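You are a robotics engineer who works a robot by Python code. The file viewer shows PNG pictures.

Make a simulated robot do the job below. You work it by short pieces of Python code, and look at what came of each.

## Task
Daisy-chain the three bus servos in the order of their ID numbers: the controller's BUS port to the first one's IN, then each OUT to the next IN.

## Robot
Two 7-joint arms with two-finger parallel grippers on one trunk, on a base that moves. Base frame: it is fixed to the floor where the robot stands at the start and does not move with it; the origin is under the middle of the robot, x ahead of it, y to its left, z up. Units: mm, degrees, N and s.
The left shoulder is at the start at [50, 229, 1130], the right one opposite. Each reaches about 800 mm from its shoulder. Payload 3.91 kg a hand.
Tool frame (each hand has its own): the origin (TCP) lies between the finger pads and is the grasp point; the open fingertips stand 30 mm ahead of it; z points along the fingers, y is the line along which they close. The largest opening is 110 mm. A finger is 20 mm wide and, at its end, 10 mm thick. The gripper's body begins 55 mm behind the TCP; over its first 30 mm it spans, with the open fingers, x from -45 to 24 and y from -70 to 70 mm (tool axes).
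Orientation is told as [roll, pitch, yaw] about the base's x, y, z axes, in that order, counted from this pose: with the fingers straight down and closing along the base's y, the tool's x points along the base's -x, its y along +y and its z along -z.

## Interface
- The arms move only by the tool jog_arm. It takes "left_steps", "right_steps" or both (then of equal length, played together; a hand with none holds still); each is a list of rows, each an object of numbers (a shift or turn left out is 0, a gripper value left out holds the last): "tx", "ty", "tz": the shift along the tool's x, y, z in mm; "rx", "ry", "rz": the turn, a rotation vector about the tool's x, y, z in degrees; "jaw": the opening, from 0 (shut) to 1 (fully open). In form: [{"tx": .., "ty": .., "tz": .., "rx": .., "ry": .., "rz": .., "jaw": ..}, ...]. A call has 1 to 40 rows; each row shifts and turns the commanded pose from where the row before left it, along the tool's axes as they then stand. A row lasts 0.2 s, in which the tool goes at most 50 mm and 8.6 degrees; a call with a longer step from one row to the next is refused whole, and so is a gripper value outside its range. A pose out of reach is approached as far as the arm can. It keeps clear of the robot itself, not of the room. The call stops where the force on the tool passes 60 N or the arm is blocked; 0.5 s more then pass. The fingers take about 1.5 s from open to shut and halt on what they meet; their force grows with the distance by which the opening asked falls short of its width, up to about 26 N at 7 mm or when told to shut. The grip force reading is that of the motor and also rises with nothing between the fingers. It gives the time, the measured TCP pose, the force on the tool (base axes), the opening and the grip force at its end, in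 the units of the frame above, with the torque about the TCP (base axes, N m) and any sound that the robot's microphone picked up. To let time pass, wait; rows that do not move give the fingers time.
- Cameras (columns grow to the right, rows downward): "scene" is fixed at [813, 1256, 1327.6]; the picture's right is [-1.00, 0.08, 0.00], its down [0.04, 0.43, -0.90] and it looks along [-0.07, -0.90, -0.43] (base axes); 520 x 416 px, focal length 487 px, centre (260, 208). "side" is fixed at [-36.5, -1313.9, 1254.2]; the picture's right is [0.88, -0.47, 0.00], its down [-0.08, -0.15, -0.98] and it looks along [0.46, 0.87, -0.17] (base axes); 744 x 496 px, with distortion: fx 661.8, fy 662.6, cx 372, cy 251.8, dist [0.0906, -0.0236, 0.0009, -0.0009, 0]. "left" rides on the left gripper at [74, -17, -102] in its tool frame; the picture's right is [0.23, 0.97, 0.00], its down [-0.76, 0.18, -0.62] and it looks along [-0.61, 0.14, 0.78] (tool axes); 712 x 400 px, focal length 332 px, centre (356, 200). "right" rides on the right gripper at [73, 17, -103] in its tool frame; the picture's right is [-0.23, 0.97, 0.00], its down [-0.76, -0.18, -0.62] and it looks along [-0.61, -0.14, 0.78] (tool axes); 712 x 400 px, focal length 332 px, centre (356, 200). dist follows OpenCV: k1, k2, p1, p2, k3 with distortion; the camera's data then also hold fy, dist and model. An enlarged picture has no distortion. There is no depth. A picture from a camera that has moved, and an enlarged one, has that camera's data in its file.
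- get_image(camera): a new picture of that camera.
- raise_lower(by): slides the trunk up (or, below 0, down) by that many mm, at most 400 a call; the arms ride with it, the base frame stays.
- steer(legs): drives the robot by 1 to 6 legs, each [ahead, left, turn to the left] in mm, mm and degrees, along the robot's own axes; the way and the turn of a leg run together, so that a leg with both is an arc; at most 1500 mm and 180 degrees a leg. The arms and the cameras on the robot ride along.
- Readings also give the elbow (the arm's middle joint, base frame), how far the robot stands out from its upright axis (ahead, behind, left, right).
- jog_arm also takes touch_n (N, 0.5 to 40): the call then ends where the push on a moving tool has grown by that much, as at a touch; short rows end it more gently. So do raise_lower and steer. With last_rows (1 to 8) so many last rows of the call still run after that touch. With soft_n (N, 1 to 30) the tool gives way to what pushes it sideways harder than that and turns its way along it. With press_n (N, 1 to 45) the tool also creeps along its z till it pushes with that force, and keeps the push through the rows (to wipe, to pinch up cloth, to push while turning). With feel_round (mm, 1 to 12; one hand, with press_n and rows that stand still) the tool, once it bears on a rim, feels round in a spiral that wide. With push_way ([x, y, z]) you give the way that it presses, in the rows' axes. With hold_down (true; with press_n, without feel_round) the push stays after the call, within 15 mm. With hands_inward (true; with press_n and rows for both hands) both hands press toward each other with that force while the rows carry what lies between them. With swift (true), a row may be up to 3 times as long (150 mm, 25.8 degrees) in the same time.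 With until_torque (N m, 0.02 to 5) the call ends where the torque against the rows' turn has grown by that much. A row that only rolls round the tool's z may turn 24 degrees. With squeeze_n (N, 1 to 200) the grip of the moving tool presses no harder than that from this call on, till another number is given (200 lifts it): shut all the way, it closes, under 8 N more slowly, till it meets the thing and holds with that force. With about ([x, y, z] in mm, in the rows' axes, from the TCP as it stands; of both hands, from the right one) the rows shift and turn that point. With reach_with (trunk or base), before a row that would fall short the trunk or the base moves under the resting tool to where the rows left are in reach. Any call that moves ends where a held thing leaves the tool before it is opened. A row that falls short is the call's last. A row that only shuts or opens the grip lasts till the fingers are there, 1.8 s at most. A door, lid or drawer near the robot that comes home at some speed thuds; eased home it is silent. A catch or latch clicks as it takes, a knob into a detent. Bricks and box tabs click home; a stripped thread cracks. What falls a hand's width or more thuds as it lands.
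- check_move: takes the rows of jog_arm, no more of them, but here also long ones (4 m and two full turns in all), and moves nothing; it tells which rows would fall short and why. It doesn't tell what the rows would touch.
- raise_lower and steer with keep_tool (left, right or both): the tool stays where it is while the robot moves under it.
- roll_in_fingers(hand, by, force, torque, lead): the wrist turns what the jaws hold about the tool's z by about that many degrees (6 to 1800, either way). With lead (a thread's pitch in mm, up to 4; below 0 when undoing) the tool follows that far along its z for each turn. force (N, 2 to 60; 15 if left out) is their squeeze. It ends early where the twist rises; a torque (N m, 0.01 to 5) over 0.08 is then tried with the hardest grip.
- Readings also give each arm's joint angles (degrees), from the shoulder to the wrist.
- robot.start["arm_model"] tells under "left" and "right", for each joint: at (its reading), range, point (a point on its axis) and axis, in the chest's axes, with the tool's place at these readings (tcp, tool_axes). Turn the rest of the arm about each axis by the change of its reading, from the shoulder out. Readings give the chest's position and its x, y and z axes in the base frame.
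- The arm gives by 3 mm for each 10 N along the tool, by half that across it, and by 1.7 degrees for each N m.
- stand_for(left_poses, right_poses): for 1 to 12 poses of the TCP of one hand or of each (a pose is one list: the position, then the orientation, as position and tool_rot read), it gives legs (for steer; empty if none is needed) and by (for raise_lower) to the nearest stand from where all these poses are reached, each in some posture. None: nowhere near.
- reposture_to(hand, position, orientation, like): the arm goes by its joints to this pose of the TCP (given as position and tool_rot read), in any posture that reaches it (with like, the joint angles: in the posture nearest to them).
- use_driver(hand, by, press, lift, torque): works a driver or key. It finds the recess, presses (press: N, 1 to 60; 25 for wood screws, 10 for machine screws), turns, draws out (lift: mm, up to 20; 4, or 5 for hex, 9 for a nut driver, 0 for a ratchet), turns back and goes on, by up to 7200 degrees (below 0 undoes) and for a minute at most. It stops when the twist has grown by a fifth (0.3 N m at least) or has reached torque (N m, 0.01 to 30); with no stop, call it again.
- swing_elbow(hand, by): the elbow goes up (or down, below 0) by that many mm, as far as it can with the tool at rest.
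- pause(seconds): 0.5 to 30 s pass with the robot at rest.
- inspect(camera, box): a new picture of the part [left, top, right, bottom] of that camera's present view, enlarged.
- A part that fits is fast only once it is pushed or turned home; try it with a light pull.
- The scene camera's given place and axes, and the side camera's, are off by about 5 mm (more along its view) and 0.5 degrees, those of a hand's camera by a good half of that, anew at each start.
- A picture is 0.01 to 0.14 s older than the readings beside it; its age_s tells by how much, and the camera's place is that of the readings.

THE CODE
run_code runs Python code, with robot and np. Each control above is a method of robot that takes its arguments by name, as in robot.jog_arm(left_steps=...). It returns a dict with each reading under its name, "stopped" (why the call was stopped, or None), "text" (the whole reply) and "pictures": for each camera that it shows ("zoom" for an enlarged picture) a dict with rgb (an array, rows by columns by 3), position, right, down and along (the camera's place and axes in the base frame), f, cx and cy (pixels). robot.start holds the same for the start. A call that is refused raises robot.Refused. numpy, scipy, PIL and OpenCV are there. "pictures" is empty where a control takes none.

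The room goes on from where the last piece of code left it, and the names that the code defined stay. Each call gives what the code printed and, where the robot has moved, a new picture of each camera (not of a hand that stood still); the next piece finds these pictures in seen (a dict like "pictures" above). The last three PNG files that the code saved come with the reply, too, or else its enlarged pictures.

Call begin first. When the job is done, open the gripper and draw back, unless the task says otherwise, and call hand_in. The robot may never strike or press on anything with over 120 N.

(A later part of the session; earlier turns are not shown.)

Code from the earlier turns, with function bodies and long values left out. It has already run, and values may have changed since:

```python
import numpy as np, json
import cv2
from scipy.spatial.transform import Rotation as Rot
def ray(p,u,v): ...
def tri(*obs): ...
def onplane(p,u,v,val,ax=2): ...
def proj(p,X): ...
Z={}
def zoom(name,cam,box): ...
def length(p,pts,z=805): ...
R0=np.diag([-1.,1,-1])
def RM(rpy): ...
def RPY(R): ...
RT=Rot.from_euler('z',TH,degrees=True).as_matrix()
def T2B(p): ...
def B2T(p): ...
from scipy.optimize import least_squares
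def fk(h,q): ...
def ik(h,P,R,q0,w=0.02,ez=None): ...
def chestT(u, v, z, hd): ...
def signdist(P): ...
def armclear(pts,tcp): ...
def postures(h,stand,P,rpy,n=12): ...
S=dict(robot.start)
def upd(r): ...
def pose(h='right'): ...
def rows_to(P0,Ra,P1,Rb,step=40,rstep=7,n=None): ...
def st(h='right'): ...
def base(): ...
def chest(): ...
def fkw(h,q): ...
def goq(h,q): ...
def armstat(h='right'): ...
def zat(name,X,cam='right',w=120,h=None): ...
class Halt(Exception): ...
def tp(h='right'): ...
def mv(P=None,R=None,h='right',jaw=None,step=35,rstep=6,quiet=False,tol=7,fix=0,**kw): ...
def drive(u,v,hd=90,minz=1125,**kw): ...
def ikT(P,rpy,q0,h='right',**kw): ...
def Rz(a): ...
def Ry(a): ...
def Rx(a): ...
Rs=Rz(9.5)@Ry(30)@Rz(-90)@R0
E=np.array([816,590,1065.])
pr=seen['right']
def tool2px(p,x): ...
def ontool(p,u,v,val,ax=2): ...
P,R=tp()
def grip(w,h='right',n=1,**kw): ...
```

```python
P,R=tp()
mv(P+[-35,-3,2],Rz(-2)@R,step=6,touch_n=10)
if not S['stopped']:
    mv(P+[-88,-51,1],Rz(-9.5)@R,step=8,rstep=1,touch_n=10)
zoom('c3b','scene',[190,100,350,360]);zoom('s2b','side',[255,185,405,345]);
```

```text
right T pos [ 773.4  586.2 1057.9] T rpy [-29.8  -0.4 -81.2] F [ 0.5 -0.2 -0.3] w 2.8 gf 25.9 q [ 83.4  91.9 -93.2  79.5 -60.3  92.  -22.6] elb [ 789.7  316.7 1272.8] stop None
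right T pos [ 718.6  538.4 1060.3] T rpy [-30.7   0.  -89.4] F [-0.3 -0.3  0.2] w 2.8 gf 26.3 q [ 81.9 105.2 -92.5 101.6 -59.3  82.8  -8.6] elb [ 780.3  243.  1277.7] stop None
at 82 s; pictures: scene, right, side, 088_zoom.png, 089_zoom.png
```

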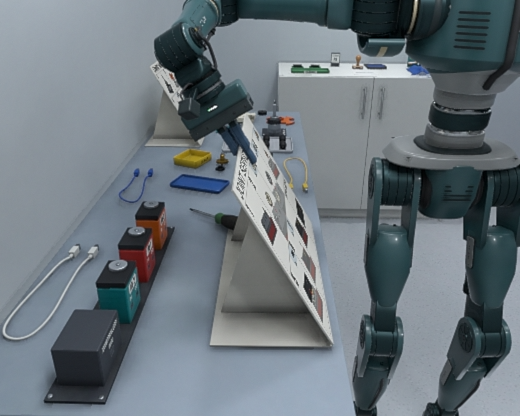

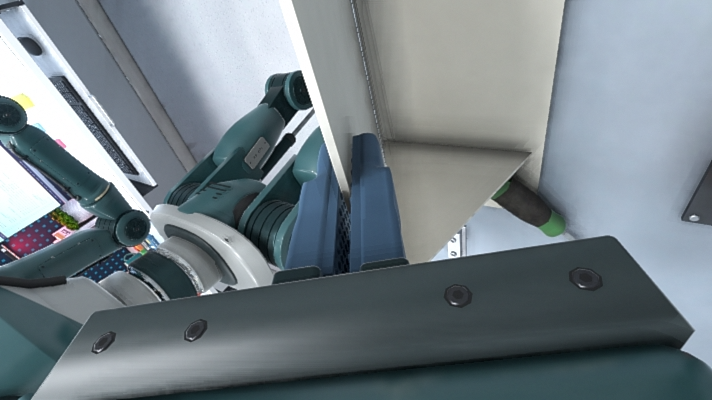

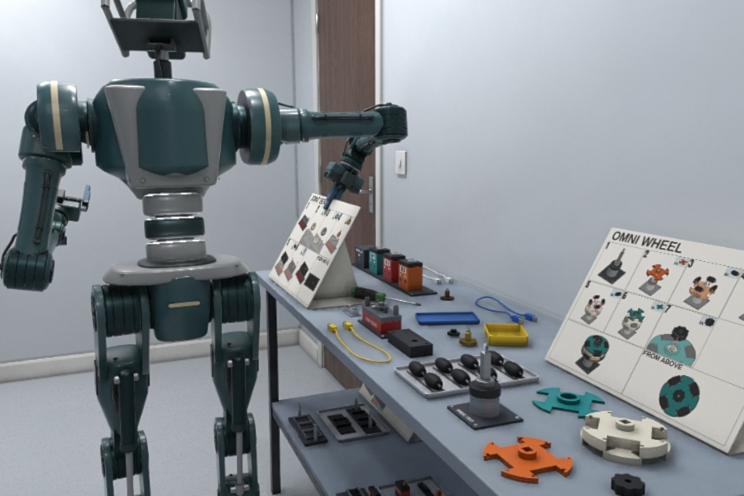

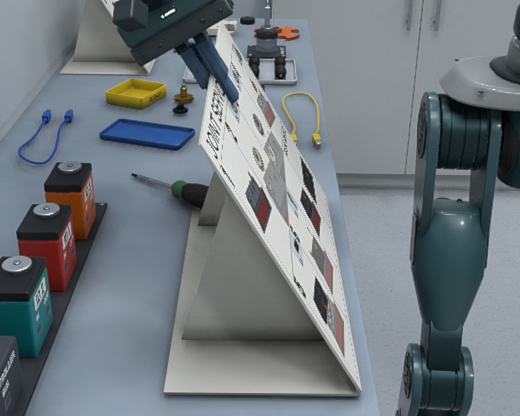

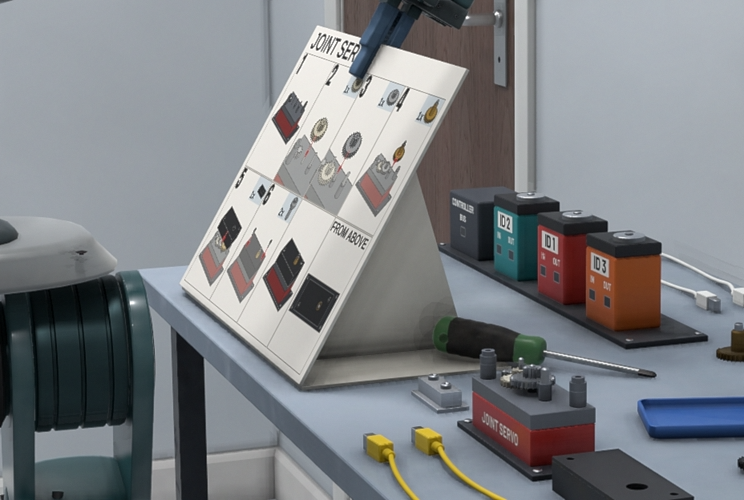

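```python
P,R=tp()
mv(P+[0,-4,-3.5],R,step=2,touch_n=4)
grip(50)
P,R=tp()
mv(P-R[:,2]*85,R,step=20)
zoom('c3b','scene',[190,100,350,360]);zoom('s2b','side',[340,265,440,331]);
```

```text
right T pos [ 721.   535.3 1058.2] T rpy [-30.4  -0.4 -89.4] F [-0.8  1.7  2.5] w 2.8 gf 26.1 q [ 81.6 105.5 -92.7 101.7 -59.4  82.7  -8.8] elb [ 777.5  245.7 1279.3] stop None
right T pos [ 719.8  534.  1058. ] T rpy [-30.8  -0.1 -89.4] F [-0.2 -1.  -0.1] w 49.8 gf 0.1 q [ 81.5 105.7 -93.  101.7 -59.1  82.3  -9.3] elb [ 776.9  243.3 1280. ] stop None
right T pos [ 765.3  533.4 1128.4] T rpy [-30.8  -0.1 -89.4] F [-0.4  0.2  0.4] w 49.8 gf 0.1 q [ 86.1 105.1 -84.2  92.7 -58.6  98.2  -9.6] elb [ 781.2  247.3 1280.8] stop None
at 86 s; pictures: scene, right, side, 096_zoom.png, 097_zoom.png
```

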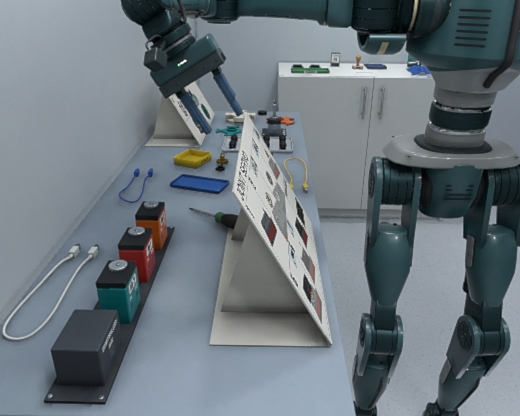

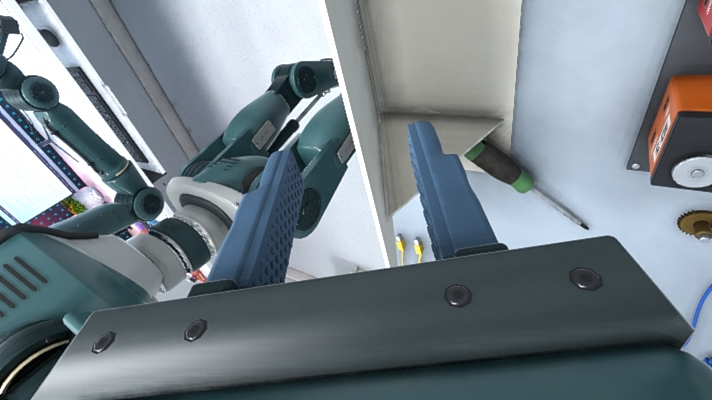

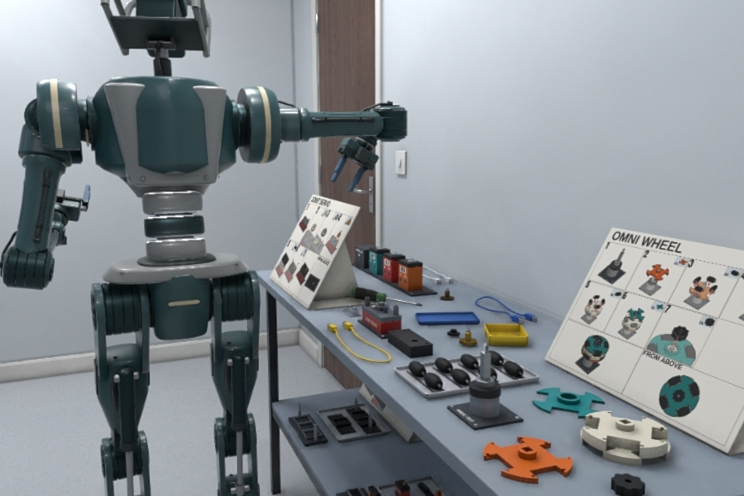

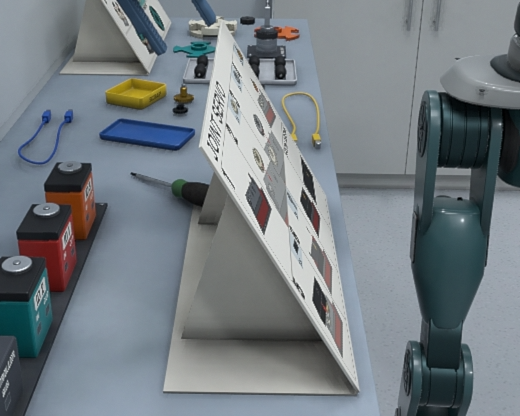

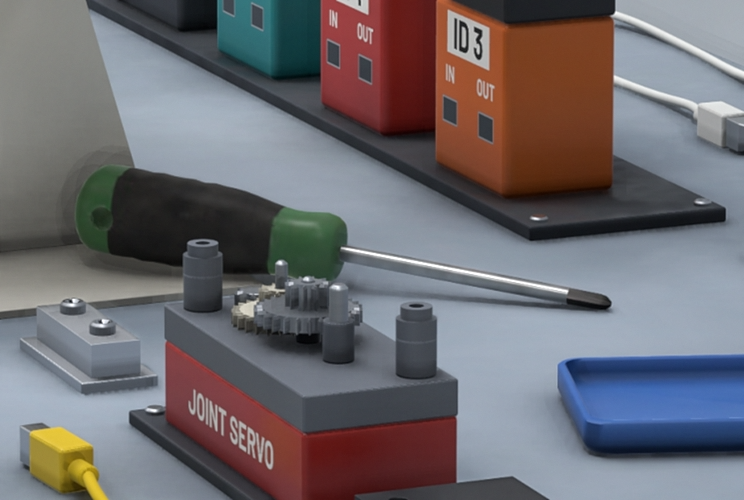

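```python
def boxpts(x,y,z,n=4):
    g=np.array(np.meshgrid(np.linspace(*x,n),np.linspace(*y,n),np.linspace(*z,n))).reshape(3,-1).T;return g
def handpts(w):
    a=w/2
    return {'fing':np.vstack([boxpts((-10,10),(a,a+10),(0,30)),boxpts((-10,10),(-a-10,-a),(0,30)),boxpts((-12,12),(a,a+22),(-55,0)),boxpts((-12,12),(-a-22,-a),(-55,0))]),
     'body':np.vstack([boxpts((-45,24),(-72,72),(-95,-55),6),boxpts((-48,40),(-48,48),(-225,-95),6)]),
     'cam':boxpts((50,105),(-8,42),(-135,-85))}
def dbox(P,lo,hi):
    return np.linalg.norm(np.maximum(0,np.maximum(np.array(lo)-P,P-np.array(hi))),axis=1)
def dsign(P):
    a=np.array([575,802.]);b=np.array([728,1068.]);q=P[:,[0,2]]
    t=np.clip((q-a)@(b-a)/((b-a)@(b-a)),0,1);d=np.linalg.norm(q-a-t[:,None]*(b-a),axis=1)
    dv=np.maximum(0,np.maximum(320-P[:,1],P[:,1]-750));d=np.hypot(d,dv)
    for vf in FINS:
        # fin: triangle (575,802),(760,802),(700,1020)
        n=np.array([218,60.]);n/=np.linalg.norm(n)
        m=np.array([-266,153.]);m/=np.linalg.norm(m)
        dd=np.maximum(0,np.maximum((q-np.array([760,802.]))@n,(q-a)@m));dd=np.maximum(dd,q[:,1]-1020)
        d=np.minimum(d,np.hypot(dd,np.maximum(0,np.abs(P[:,1]-vf)-4)))
    return d
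FINS=(385,682)
OBS={'servos':((900,400,800),(960,850,897)),'wall':((1135,-2000,0),(1300,2000,3000)),'jservo':((655,90,800),(715,225,875))}
def clear(P,R,w):
    out={}
    for k,p in handpts(w).items():
        Wp=P+p@R.T;out[k+'-sign']=dsign(Wp).min()
        for o,(lo,hi) in OBS.items(): out[k+'-'+o]=dbox(Wp,lo,hi).min()
        out[k+'-table']=Wp[:,2].min()-800 if k!='fing' else 999
    return out
def pathclear(P1,R1,w=None):
    P0,Ra=tp();w=S['right_gripper_width'] if w is None else w
    rv=Rot.from_matrix(Ra.T@R1).as_rotvec();best={}
    for t in np.linspace(0,1,25):
        c=clear(P0+(P1-P0)*t,Ra@Rot.from_rotvec(rv*t).as_matrix(),w)
        for k in c: best[k]=min(best.get(k,999),c[k])
    return best
def go(P=None,R=None,m=8,**kw):
    P0,Ra=tp();P=P0 if P is None else np.array(P,float);R=Ra if R is None else (RM(R) if np.ndim(R)==1 else R)
    w=max(S['right_gripper_width'],110*kw.get('jaw',0))
    c=pathclear(P,R,w);k=min(c,key=c.get)
    if c[k]<m: raise Halt(f'clearance {k} {c[k]:.0f}')
    r=mv(P,R,**kw)
    p,_,pts=fkw('right',np.array(S['right_joint angles']));W=pts@RT
    ac=min(dsign(np.linspace(W[1],W[3],20)).min(),dsign(np.linspace(W[3],W[5],20)).min())
    if not kw.get('quiet'): print(f'   min clear {k} {c[k]:.0f}; arm axis to sign {ac:.0f}')
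    if ac<75: raise Halt('arm near sign')
    return r
print('fins',B2T(onplane(Z['c3b'],182,338,804)),B2T(onplane(Z['c3b'],199,224,804)),B2T(onplane(Z['c3b'],164,392,803)),B2T(onplane(Z['c3b'],358,392,803)))
go((800,540,1150),m=0)
go((870,520,1130),(0,0,0))
go((870,500,1000),(0,0,0),jaw=0.9)
```

```text
fins [758.3 660.6 804. ] [759.1 412.9 804. ] [767.9 744.  803. ] [578.3 739.3 803. ]
right T pos [ 799.1  540.2 1152.6] T rpy [-30.8  -0.1 -89.5] F [-0.9 -0.4  0.1] w 49.8 gf 0.0 q [ 86.4 101.4 -79.8  82.5 -60.  105.4 -13. ] elb [ 785.1  263.5 1277.3] stop None
   min clear fing-sign 47; arm axis to sign 217
right T pos [ 867.8  521.3 1129. ] T rpy [-0.1 -0.2 -0.4] F [ 0.5  0.9 -0.2] w 49.8 gf 0.1 q [  87.7  106.7  -79.9   92.4  -89.2   97.9 -103.4] elb [ 777.9  239.1 1276.9] stop None
   min clear fing-sign 79; arm axis to sign 220
right T pos [ 871.4  499.7 1000.9] T rpy [-0.2 -0.1  0.3] F [ 0.1  0.1 -0.2] w 99.2 gf 0.0 q [  84.2  108.3 -101.5   92.9  -89.2   73.1 -105.5] elb [ 779.5  227.  1276.2] stop None
   min clear cam-sign 41; arm axis to sign 188
at 92 s; pictures: scene, right, side
```

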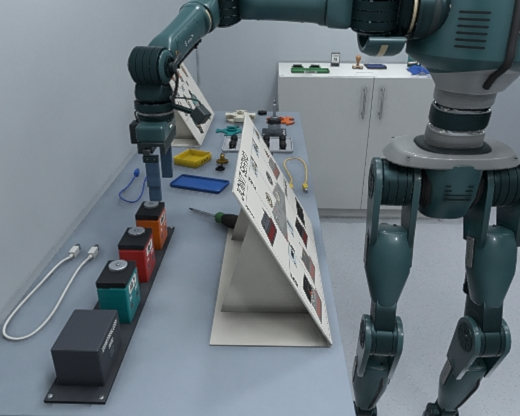

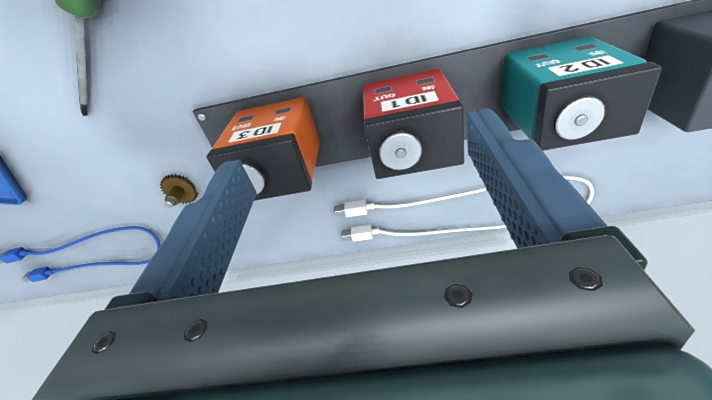

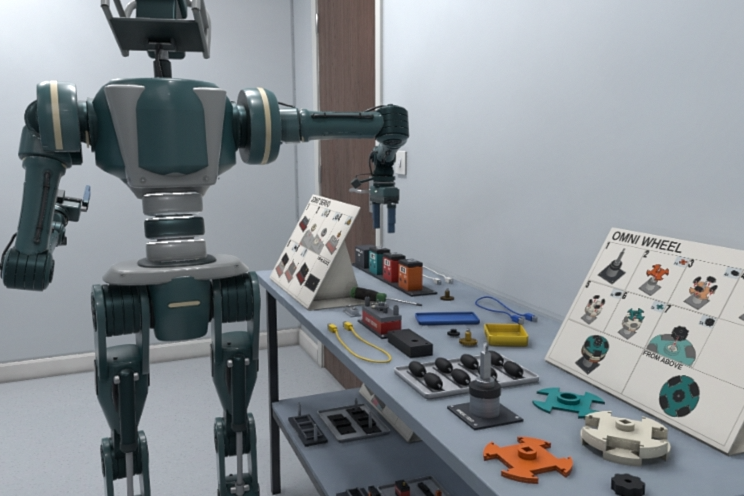

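```python
FINS=(413,661)
VIEWS=[]
def snap(name,X,w=140):
    p=zat(name,X,w=w);P,R=pose();p['P']=P;p['R']=R;VIEWS.append(name);return p
go((860,545,900),(0,0,0));snap('p1',(900,554,833))
go((850,545,850),(0,0,0));snap('p2',(900,554,833))
go((860,560,850),(0,-12,0));snap('p3',(900,554,833));
```

```text
right T pos [857.3 545.3 898.5] T rpy [0.3 0.3 0.3] F [ 0.4 -0.5  0. ] w 99.2 gf 0.0 q [  77.    92.4 -113.8   81.4  -82.4   53.6 -103.6] elb [ 784.9  310.8 1264.8] stop None
   min clear fing-servos 27; arm axis to sign 130
right T pos [851.3 544.4 847.7] T rpy [-0.2 -0.1 -0.1] F [-0.4 -0.3 -0.2] w 99.2 gf 0.1 q [  70.6   85.5 -117.8   76.4  -78.    44.3 -103. ] elb [ 783.4  341.6 1255.8] stop None
   min clear body-servos 9; arm axis to sign 108
Traceback (most recent call last):
  File "code30", line 8, in <module>
    go((860,560,850),(0,-12,0));snap('p3',(900,554,833));
    ~~^^^^^^^^^^^^^^^^^^^^^^^^^
  File "code29", line 42, in go
    if c[k]<m: raise Halt(f'clearance {k} {c[k]:.0f}')
               ^^^^^^^^^^^^^^^^^^^^^^^^^^^^^^^^^^^^^^^
Halt: clearance body-servos 7
at 94 s; pictures: scene, right, side, 109_zoom.png, 113_zoom.png
```

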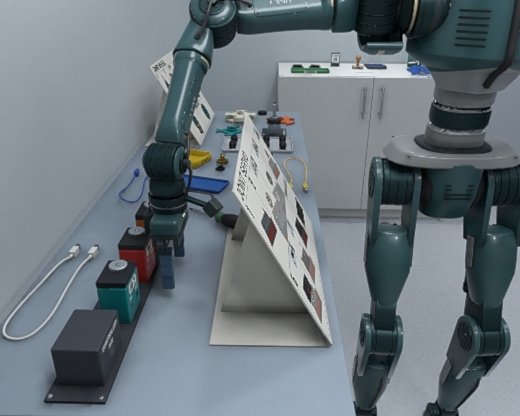

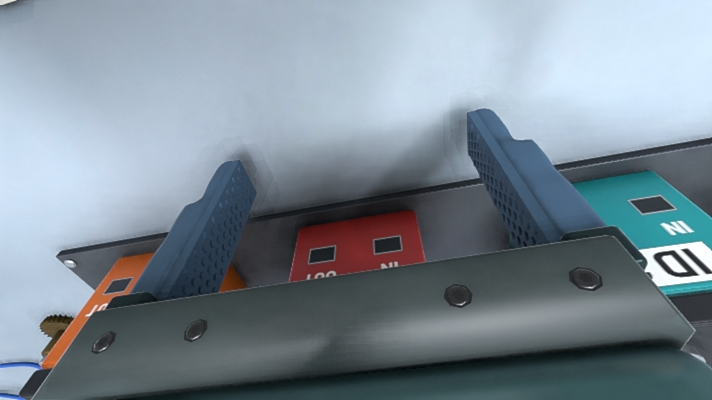

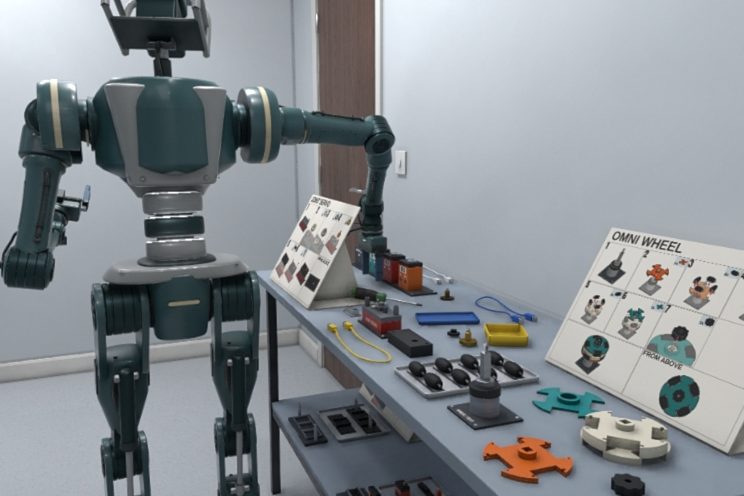

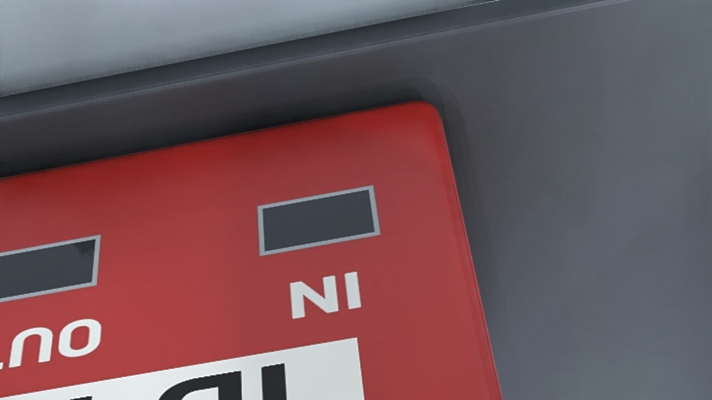

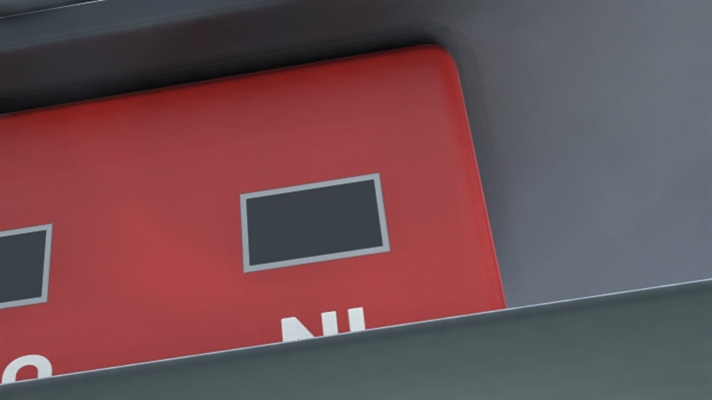

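```python
a,b=Z['p1'],Z['p2']
for n,p,q in [('bot R',(257.5,206),(240,195)),('bot L',(373.5,185),(379,173.5)),('top L',(380,234.5),(390,250.5)),('top R',(259.5,255.5),(244,272)),
 ('in bot R',(262,209.5),(246,199.5)),('in bot L',(370,190),(374.5,179.5)),('in top L',(375.5,231),(383.5,246)),('in top R',(264,251),(249.5,265.5)),('out botL',(100.5,235),(53,224)),('out topL',(97,285),(47.5,302))]:
    X,e=tri((a,*p),(b,*q));print(n,B2T(X),e,'| on plane',B2T(onplane(b,*q,0,0))*0, (lambda o,d:B2T(o)+B2T(d)*(897-B2T(o)[0])/B2T(d)[0])(*ray(b,*q)))
```

```text
bot R [901.3 541.6 828.1] [0.2 0.2] | on plane [-0.  0.  0.] [897.  542.6 832.5]
bot L [901.4 556.3 828.3] [0.2 0.2] | on plane [-0.  0.  0.] [897.  556.7 832.7]
top L [901.5 556.2 838.9] [0.3 0.3] | on plane [-0.  0.  0.] [897.  556.7 843. ]
top R [901.3 541.6 838.8] [0.3 0.3] | on plane [-0.  0.  0.] [897.  542.6 842.8]
in bot R [901.7 542.2 828.6] [0.3 0.3] | on plane [-0.  0.  0.] [897.  543.2 833.3]
in bot L [901.8 555.7 828.6] [0.2 0.2] | on plane [-0.  0.  0.] [897.  556.2 833.4]
in top L [901.2 555.7 838.4] [0.2 0.2] | on plane [-0.  0.  0.] [897.  556.2 842.3]
in top R [901.3 542.2 838.1] [0.3 0.3] | on plane [-0.  0.  0.] [897.  543.2 842.1]
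out botL [901.4 521.3 827.8] [0.2 0.2] | on plane [-0.  0.  0.] [897.  523.  832.3]
out topL [901.2 521.4 838.8] [0.2 0.2] | on plane [-0.  0.  0.] [897.  523.  842.7]
at 94 s; pictures: none, as the robot has not moved
```

```python
from scipy.ndimage import map_coordinates
def projT(p,X):
    q=np.atleast_2d(X)@RT.T-p['position'];z=q@p['along']
    return np.stack([p['cx']+p['f']*(q@p['right'])/z,p['cy']+p['f']*(q@p['down'])/z],-1)
def planeT(p,u,v,val,ax):
    o,d=ray(p,u,v);o=B2T(o);d=B2T(d);return o+d*(val-o[ax])/d[ax]
def rectify(p,O,a,b,ra,rb,res):
    A=np.arange(ra[0],ra[1],res);B=np.arange(rb[0],rb[1],res)
    G=np.array(O,float)+A[None,:,None]*np.array(a,float)+B[:,None,None]*np.array(b,float)
    uv=projT(p,G.reshape(-1,3)).reshape(len(B),len(A),2).astype(np.float32)
    return cv2.remap(np.ascontiguousarray(p['rgb']),uv[...,0]-0.5,uv[...,1]-0.5,cv2.INTER_LINEAR)
def findport(p,X,rng_=9,res=0.1):
    im=rectify(p,X,(0,-1,0),(0,0,-1),(-rng_-9,rng_+9),(-rng_-7,rng_+7),res).astype(np.float32).min(2)
    yy,xx=np.mgrid[-6.4:6.4:res,-8.4:8.4:res];best=None
    for s in np.arange(0.94,1.07,0.02):
        T=((np.abs(xx)<7.35*s)&(np.abs(yy)<5.35*s)&~((np.abs(xx)<6.75*s)&(np.abs(yy)<4.75*s))).astype(np.float32);T=cv2.GaussianBlur(T,(0,0),1.5)
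        m=cv2.matchTemplate(im,T,cv2.TM_CCOEFF_NORMED);j,i=np.unravel_index(m.argmax(),m.shape)
        if best is None or m.max()>best[0]: best=(m.max(),s,-rng_-9+i*res+8.4,-rng_-7+j*res+6.4)
    sc_,s,a,b=best;C=np.array(X,float)+[0,-a,-b]
    return projT(p,C)[0],C,sc_,s
OB=[]
def obsport(name,X,w=130):
    p=snap('tmp',X,w=w);uv,C,sc_,s=findport(p,X);print(name,C,round(float(sc_),2),round(s,2))
    if sc_>0.5: OB.append((name,p,uv))
    return C
PT={'1in':np.array([901.3,549,833.5]),'1out':np.array([901.3,514,833.5]),'2in':np.array([901.3,668,833.5]),'2out':np.array([901.3,633,833.5]),'3in':np.array([901.3,430,833.5]),'bus':np.array([901.3,780,833.5])}
for P,rpy in [((850,535,865),(0,0,0)),((845,530,885),(0,0,-25)),((850,540,885),(0,0,25)),((865,530,885),(0,-12,0)),((850,550,895),(15,0,0)),((850,510,895),(-15,5,0)),((875,530,915),(0,0,0))]:
    go(P,rpy,m=6,quiet=True);upd(robot.pause(seconds=0.5))
    obsport('1in',PT['1in']);obsport('1out',PT['1out'])
```

```text
1in [901.3 548.7 834. ] 0.95 1.0
1out [901.3 513.8 833.6] 0.96 1.0
1in [901.3 547.1 830.9] 0.96 1.0
1out [901.3 511.7 830.5] 0.96 1.02
1in [901.3 551.5 834.9] 0.95 0.98
1out [901.3 517.1 834.4] 0.96 0.98
1in [901.3 550.  831.7] 0.96 1.0
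1out [901.3 515.  831.3] 0.96 1.0
1in [901.3 549.4 830.2] 0.96 1.0
1out [901.3 514.5 829.7] 0.96 1.0
1in [901.3 549.8 833.5] 0.95 1.0
1out [901.3 515.  833. ] 0.96 1.0
1in [901.3 550.  831.6] 0.95 1.0
1out [901.3 515.1 830.9] 0.96 1.0
at 107 s; pictures: scene, right, side, 156_zoom.png, 161_zoom.png, 163_zoom.png
```

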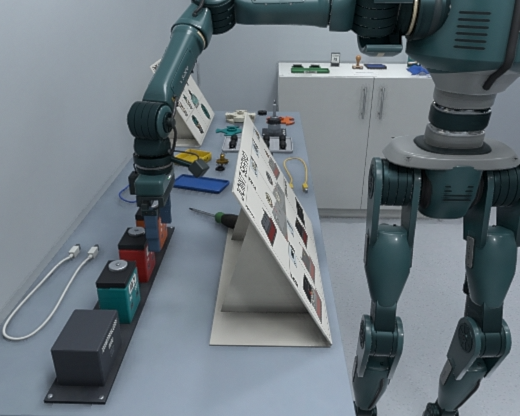

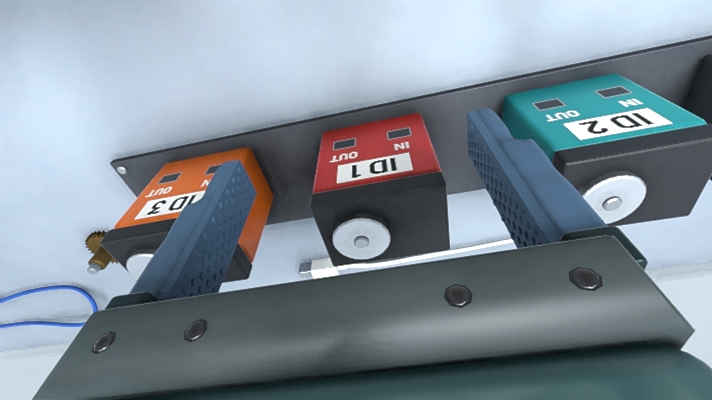

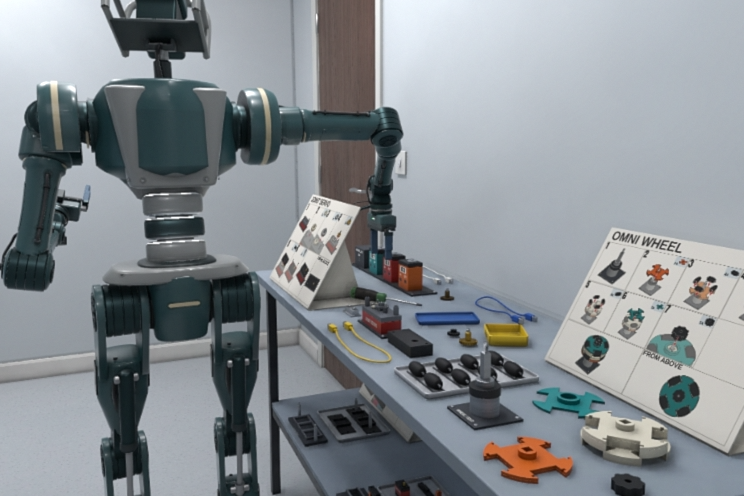

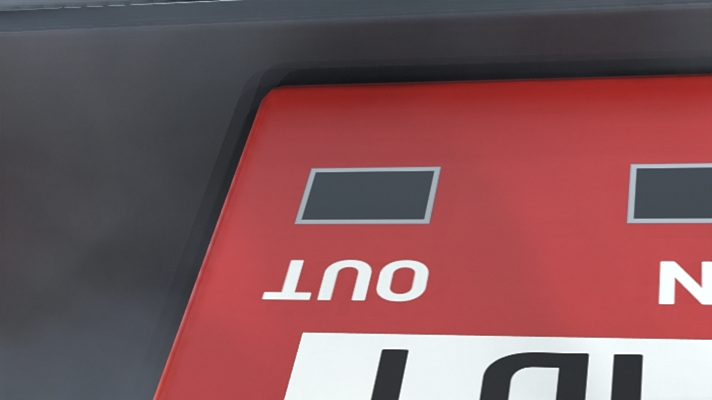

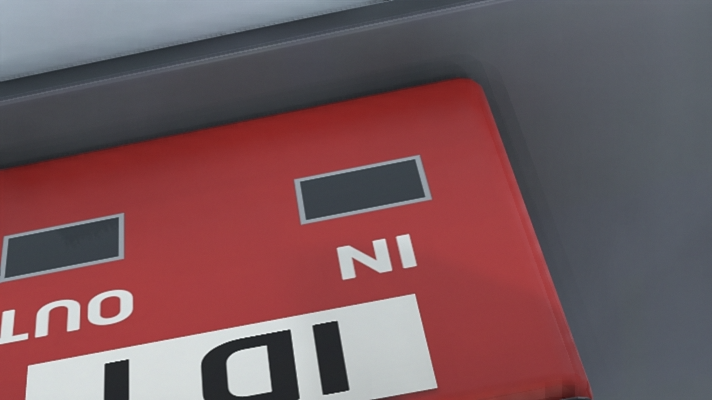

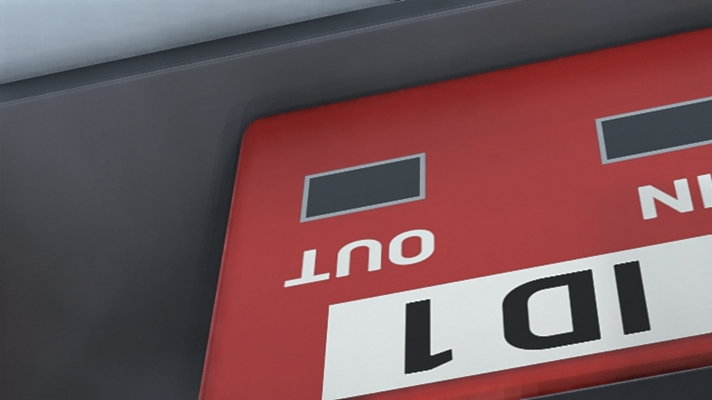

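```python
for P,rpy,ns in [((865,440,905),(0,0,0),['3in']),((850,440,870),(0,0,0),['3in']),((865,640,905),(0,0,0),['2in','2out']),((850,640,870),(0,0,0),['2in','2out']),((870,700,915),(0,0,10),['2in','bus'])]:
    go(P,rpy,m=6,quiet=True);upd(robot.pause(seconds=0.5))
    for n in ns: obsport(n,PT[n])
st()
def camfix(p,x):
    q=dict(p);R=p['R'];dR=R@Rot.from_rotvec(x[3:6],degrees=True).as_matrix()@R.T
    q['position']=p['position']+R@x[:3]
    for k in('right','down','along'): q[k]=dR@p[k]
    return q
names=sorted({o[0] for o in OB})
def resid(x):
    e=[x[:3]/3*0.5,x[3:6]/0.3*0.5]
    for n,p,uv in OB:
        i=names.index(n);X=x[6+3*i:9+3*i];q=camfix(p,x);e.append((projT(q,X)[0]-uv)/p['f']*np.linalg.norm(T2B(X)-q['position']))
    for i in range(len(names)): e.append([(x[6+3*i]-x[6+3*names.index('1in')])*0.2,(x[8+3*i]-x[8+3*names.index('1in')])*0.5])
    return np.concatenate(e)
s=least_squares(resid,np.concatenate([np.zeros(6)]+[PT[n] for n in names]))
print(s.x[:6],np.sqrt(np.mean(s.fun**2)));print({n:s.x[6+3*i:9+3*i] for i,n in enumerate(names)});print(np.sqrt(np.diag(np.linalg.inv(s.jac.T@s.jac)))[:9]*0.5)
```

```text
3in [901.3 428.9 829. ] 0.95 1.02
3in [901.3 429.2 833.2] 0.96 1.0
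2in [901.3 668.9 835.8] 0.94 0.98
2out [901.3 634.5 835.2] 0.95 0.98
2in [901.3 669.6 835.4] 0.96 0.98
2out [901.3 635.2 835. ] 0.97 0.98
2in [901.3 669.3 833.7] 0.95 0.98
bus [901.3 773.1 832.3] 0.27 1.06
right T pos [871.8 701.3 913.9] T rpy [-0.1  0.1  9.8] F [0.1 0.4 0.9] w 99.2 gf 0.0 q [  71.2   62.6  -99.6   40.   -74.6   66.8 -124.5] elb [ 740.3  456.7 1217.8] stop None
[ 2.1  3.   2.3  0.1  0.2 -0.5] 0.4158622929494851
{'1in': array([895. , 553. , 834.7]), '1out': array([894.9, 519.3, 834.7]), '2in': array([896.8, 672.7, 834.7]), '2out': array([897. , 638.7, 834.7]), '3in': array([894. , 433.9, 835.1])}
[1.  1.  1.  0.2 0.3 0.2 0.7 0.7 1.2]
at 115 s; pictures: scene, right, side, 188_zoom.png, 193_zoom.png, 195_zoom.png
```

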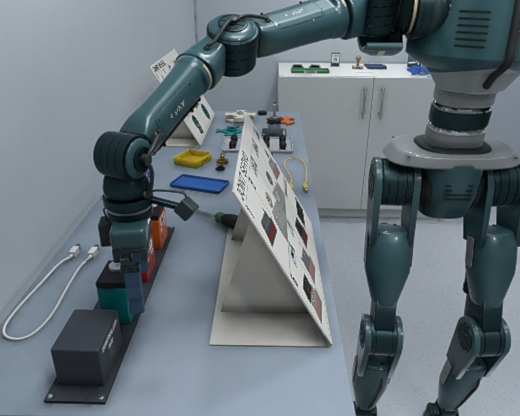

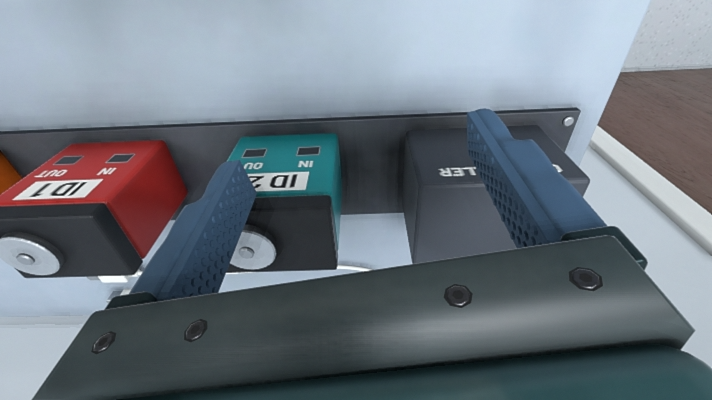

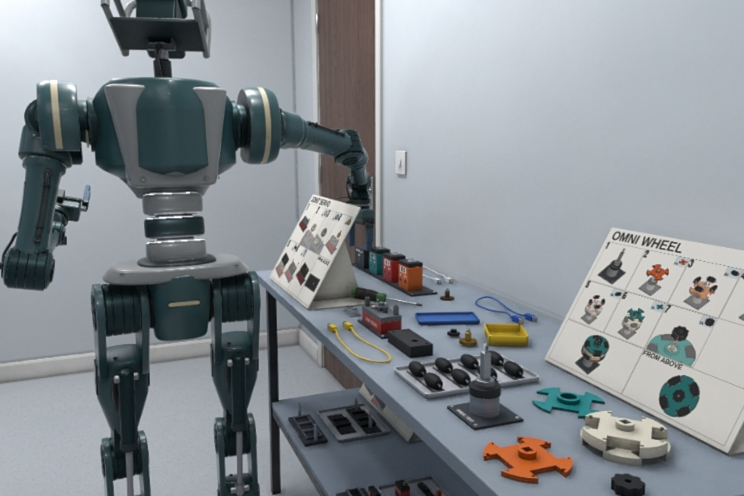

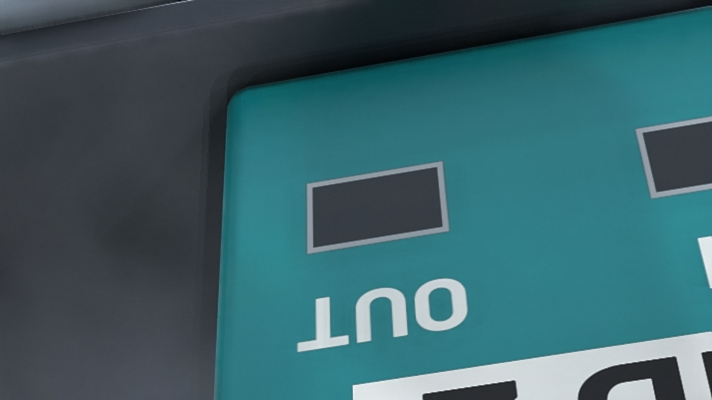

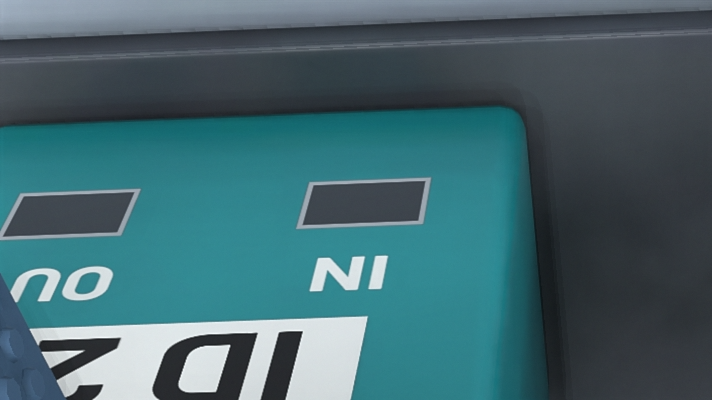

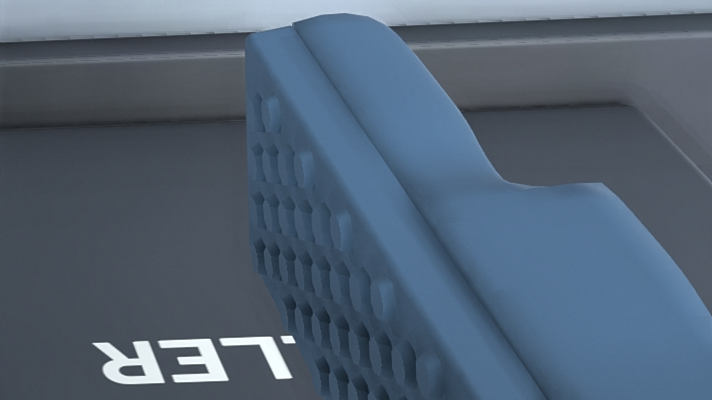

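```python
CAL=s.x[:6].copy()
for i,n in enumerate(names): PT[n]=s.x[6+3*i:9+3*i].copy()
def cal(p):
    if 'R' not in p: p=dict(p);p['P'],p['R']=pose()
    return camfix(p,CAL)
def p2tool(p,u,v,val,ax=2):
    o,d=ray(p,u,v);o=p['R'].T@(o-p['P']);d=p['R'].T@d;return o+d*(val-o[ax])/d[ax]
q=cal(Z['tmp'])
print('R finger corner on y plane',p2tool(q,246,36,49.6,1),p2tool(q,250,255,49.6,1),'on z',p2tool(q,246,36,30),p2tool(q,250,255,30))
p=zoom('f','right',[175,130,305,203]);
go((870,700,915),(0,0,0),quiet=True,jaw=0.5)
p=snap('tmp',(898,785,835),w=130);print(findport(cal(p),(898,785,835),14)[1:])
go((870,600,1000),(0,0,0));go((870,560,1150),(0,0,0))
```

```text
R finger corner on y plane [13.4 49.6 22.1] [-4.7 49.6 22. ] on z [ 9.5 51.5 30. ] [-9.9 51.6 30. ]
(array([898. , 781.9, 829.9]), np.float32(0.94874406), np.float64(0.98))
right T pos [ 874.   600.8 1001.7] T rpy [ 0.1 -0.1  0.3] F [-0.1 -0.  -0.8] w 55.1 gf 0.0 q [  81.3   90.7  -96.6   76.9  -86.5   75.  -104. ] elb [ 788.   321.8 1268.4] stop None
   min clear fing-servos 20; arm axis to sign 190
right T pos [ 868.7  558.9 1150.7] T rpy [0.  0.1 0.2] F [ 0.  -0.1  0.6] w 55.1 gf 0.2 q [  90.3   98.9  -77.    85.9  -91.1  103.2 -102.9] elb [ 784.7  280.7 1273.3] stop None
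   min clear cam-sign 45; arm axis to sign 206
at 119 s; pictures: scene, right, side, 197_zoom.png, 201_zoom.png
```

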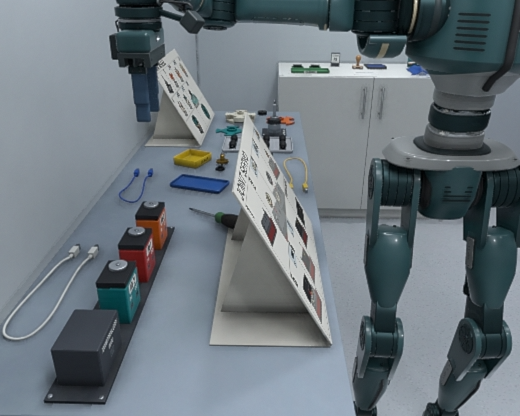

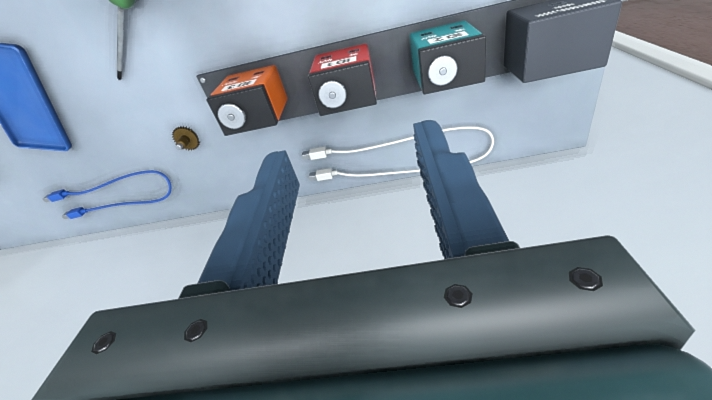

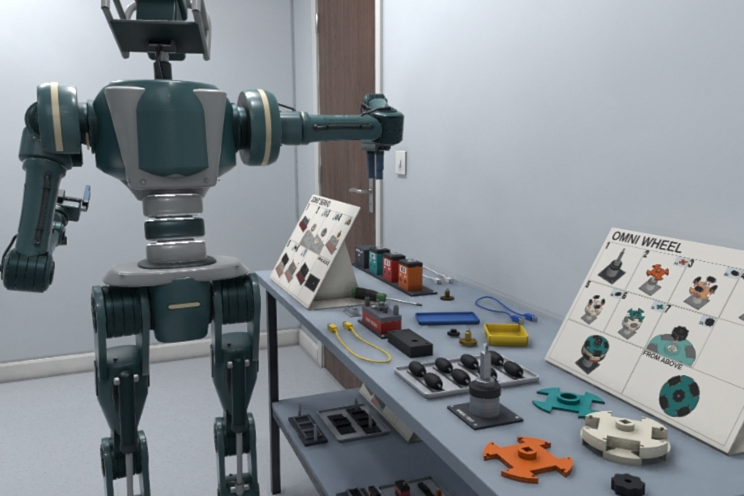

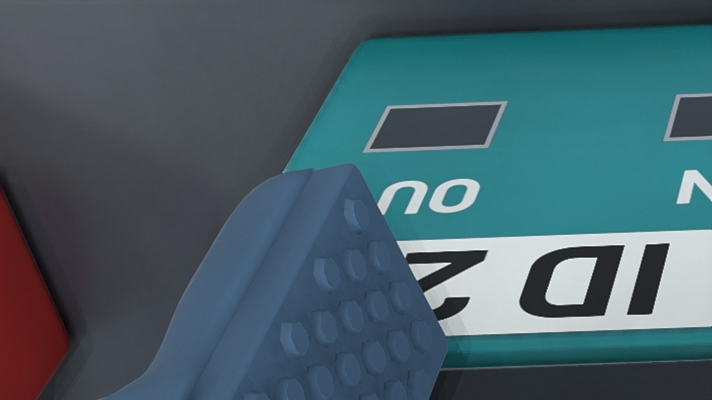

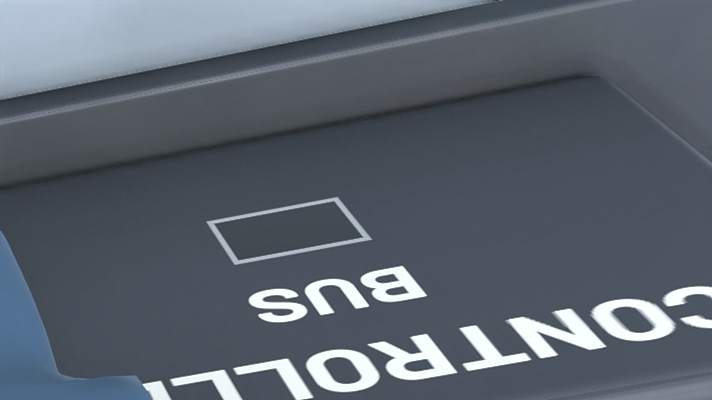

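```python
PT['bus']=np.array([896,779,834.7])
q=cal(seen['right'])
def lenT(p,pts,z=804):
    P=np.array([planeT(p,*a,z,2) for a in pts]);return P.round(),np.linalg.norm(np.diff(P,axis=0),axis=1).sum()
print(lenT(q,[(66,193),(85,191),(110,181),(135,172),(158,171),(170,182),(168,195),(155,201),(125,202),(100,206),(86,210)]))
print(lenT(q,[(330,152),(360,150),(410,138),(450,128),(480,128),(493,138),(488,153),(470,163),(415,172),(370,176),(335,174)]))
go((700,560,1160),(0,0,30))
drive(244,-250)
```

```text
(array([[1019.,   25.,  804.],
       [1023.,   59.,  804.],
       [1014.,  114.,  804.],
       [1007.,  166.,  804.],
       [1013.,  203.,  804.],
       [1037.,  210.,  804.],
       [1060.,  192.,  804.],
       [1067.,  162.,  804.],
       [1058.,  110.,  804.],
       [1057.,   62.,  804.],
       [1059.,   31.,  804.]]), np.float64(397.3388681191296))
(array([[1038.,  483.,  804.],
       [1045.,  529.,  804.],
       [1041.,  607.,  804.],
       [1037.,  666.,  804.],
       [1047.,  709.,  804.],
       [1067.,  728.,  804.],
       [1092.,  722.,  804.],
       [1105.,  694.,  804.],
       [1103.,  608.,  804.],
       [1096.,  535.,  804.],
       [1080.,  481.,  804.]]), np.float64(528.3525722962399))
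right T pos [ 700.4  560.9 1160.5] T rpy [-0.3 -0.5 29.7] F [0.5 0.2 0.3] w 55.1 gf 0.1 q [ 88.   98.2 -73.3 117.9 -83.2 103.1 -98.8] elb [ 781.7  282.8 1281.8] stop None
   min clear fing-sign 59; arm axis to sign 215
base T [ 239.7 -247.1] hd 90.1 chest [ 245.3 -250.8 1274.6] travel [-495.0, 8.0] out [462.0, 295.0, 342.0, 597.0]
right T pos [ 700.2   54.2 1160.4] T rpy [-0.2 -0.1 29.4] F [ 0.6 -0.3  0.4] w 55.1 gf 0.0 q [ 88.   98.2 -73.4 117.7 -83.2 102.9 -99. ] elb [ 784.2 -224.5 1279.5] stop None
at 124 s; pictures: scene, right, left, side
```

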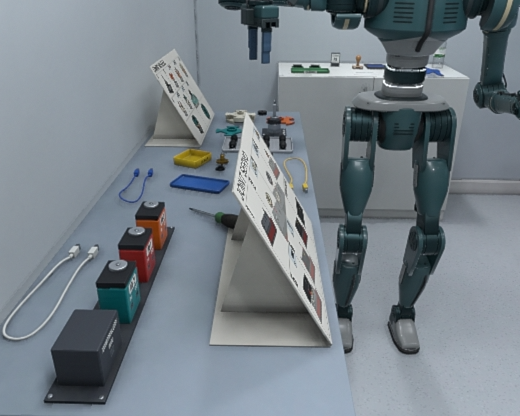

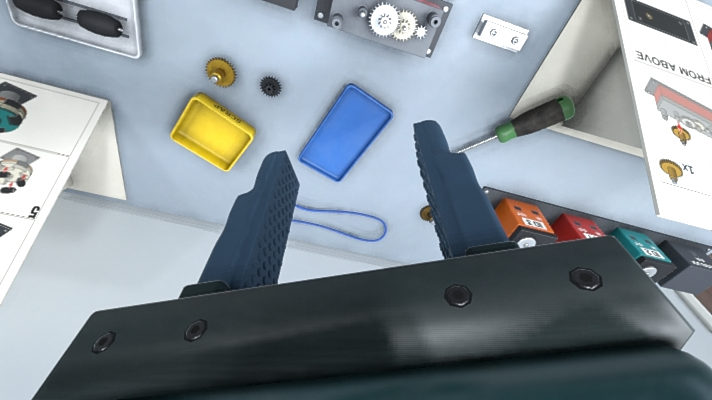

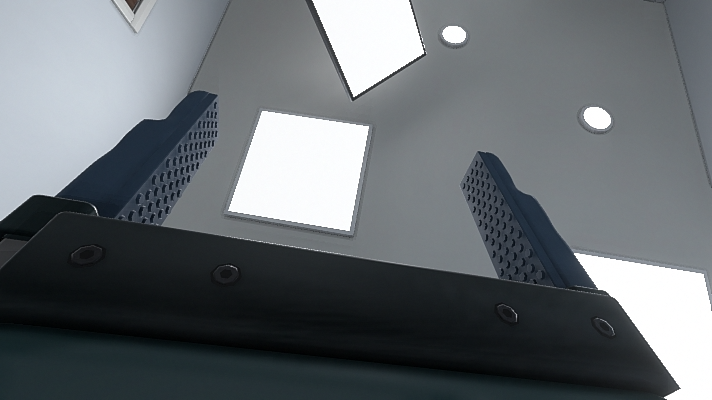

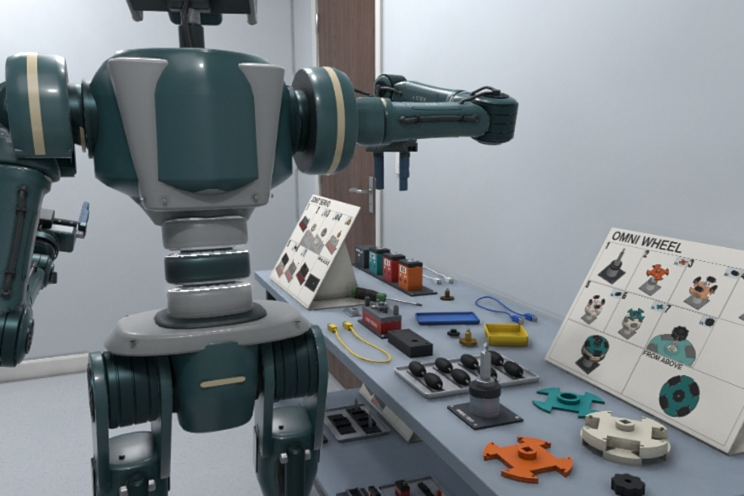

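```python
OBS['omni']=((880,-700,800),(1130,-200,1080))
go((620,120,1050),(0,0,70))
go((595,110,900),(0,0,90),jaw=0.4)
p=cal(snap('a1',(595,105,808),w=180))
go((595,85,865),(0,0,90))
p2=cal(snap('a2',(595,105,808),w=200))
```

```text
right T pos [ 620.7  122.7 1050.4] T rpy [-0.2  0.  70. ] F [ 0.2  0.1 -0.1] w 55.1 gf 0.0 q [  76.3   81.1  -81.9  116.1  -94.4   86.1 -124.7] elb [ 778.5 -132.8 1262.4] stop None
   min clear fing-jservo 145; arm axis to sign 282
right T pos [595.6 108.  897.6] T rpy [-0.2  0.  89.9] F [-0.2 -0.3 -0.3] w 44.0 gf 0.0 q [  61.6   72.4  -93.6  110.1 -110.2   64.9 -137.1] elb [ 762.4 -101.1 1222.8] stop None
   min clear fing-jservo 21; arm axis to sign 247
right T pos [594.7  86.2 865.6] T rpy [ 0.3 -0.1 90.1] F [-0.4  0.9 -0.1] w 44.0 gf 0.0 q [  57.    72.6  -95.7  110.2 -114.4   59.4 -135.2] elb [ 763.3 -106.7 1217. ] stop None
   min clear fing-jservo 16; arm axis to sign 259
at 128 s; pictures: scene, right, side, 216_zoom.png, 220_zoom.png
```

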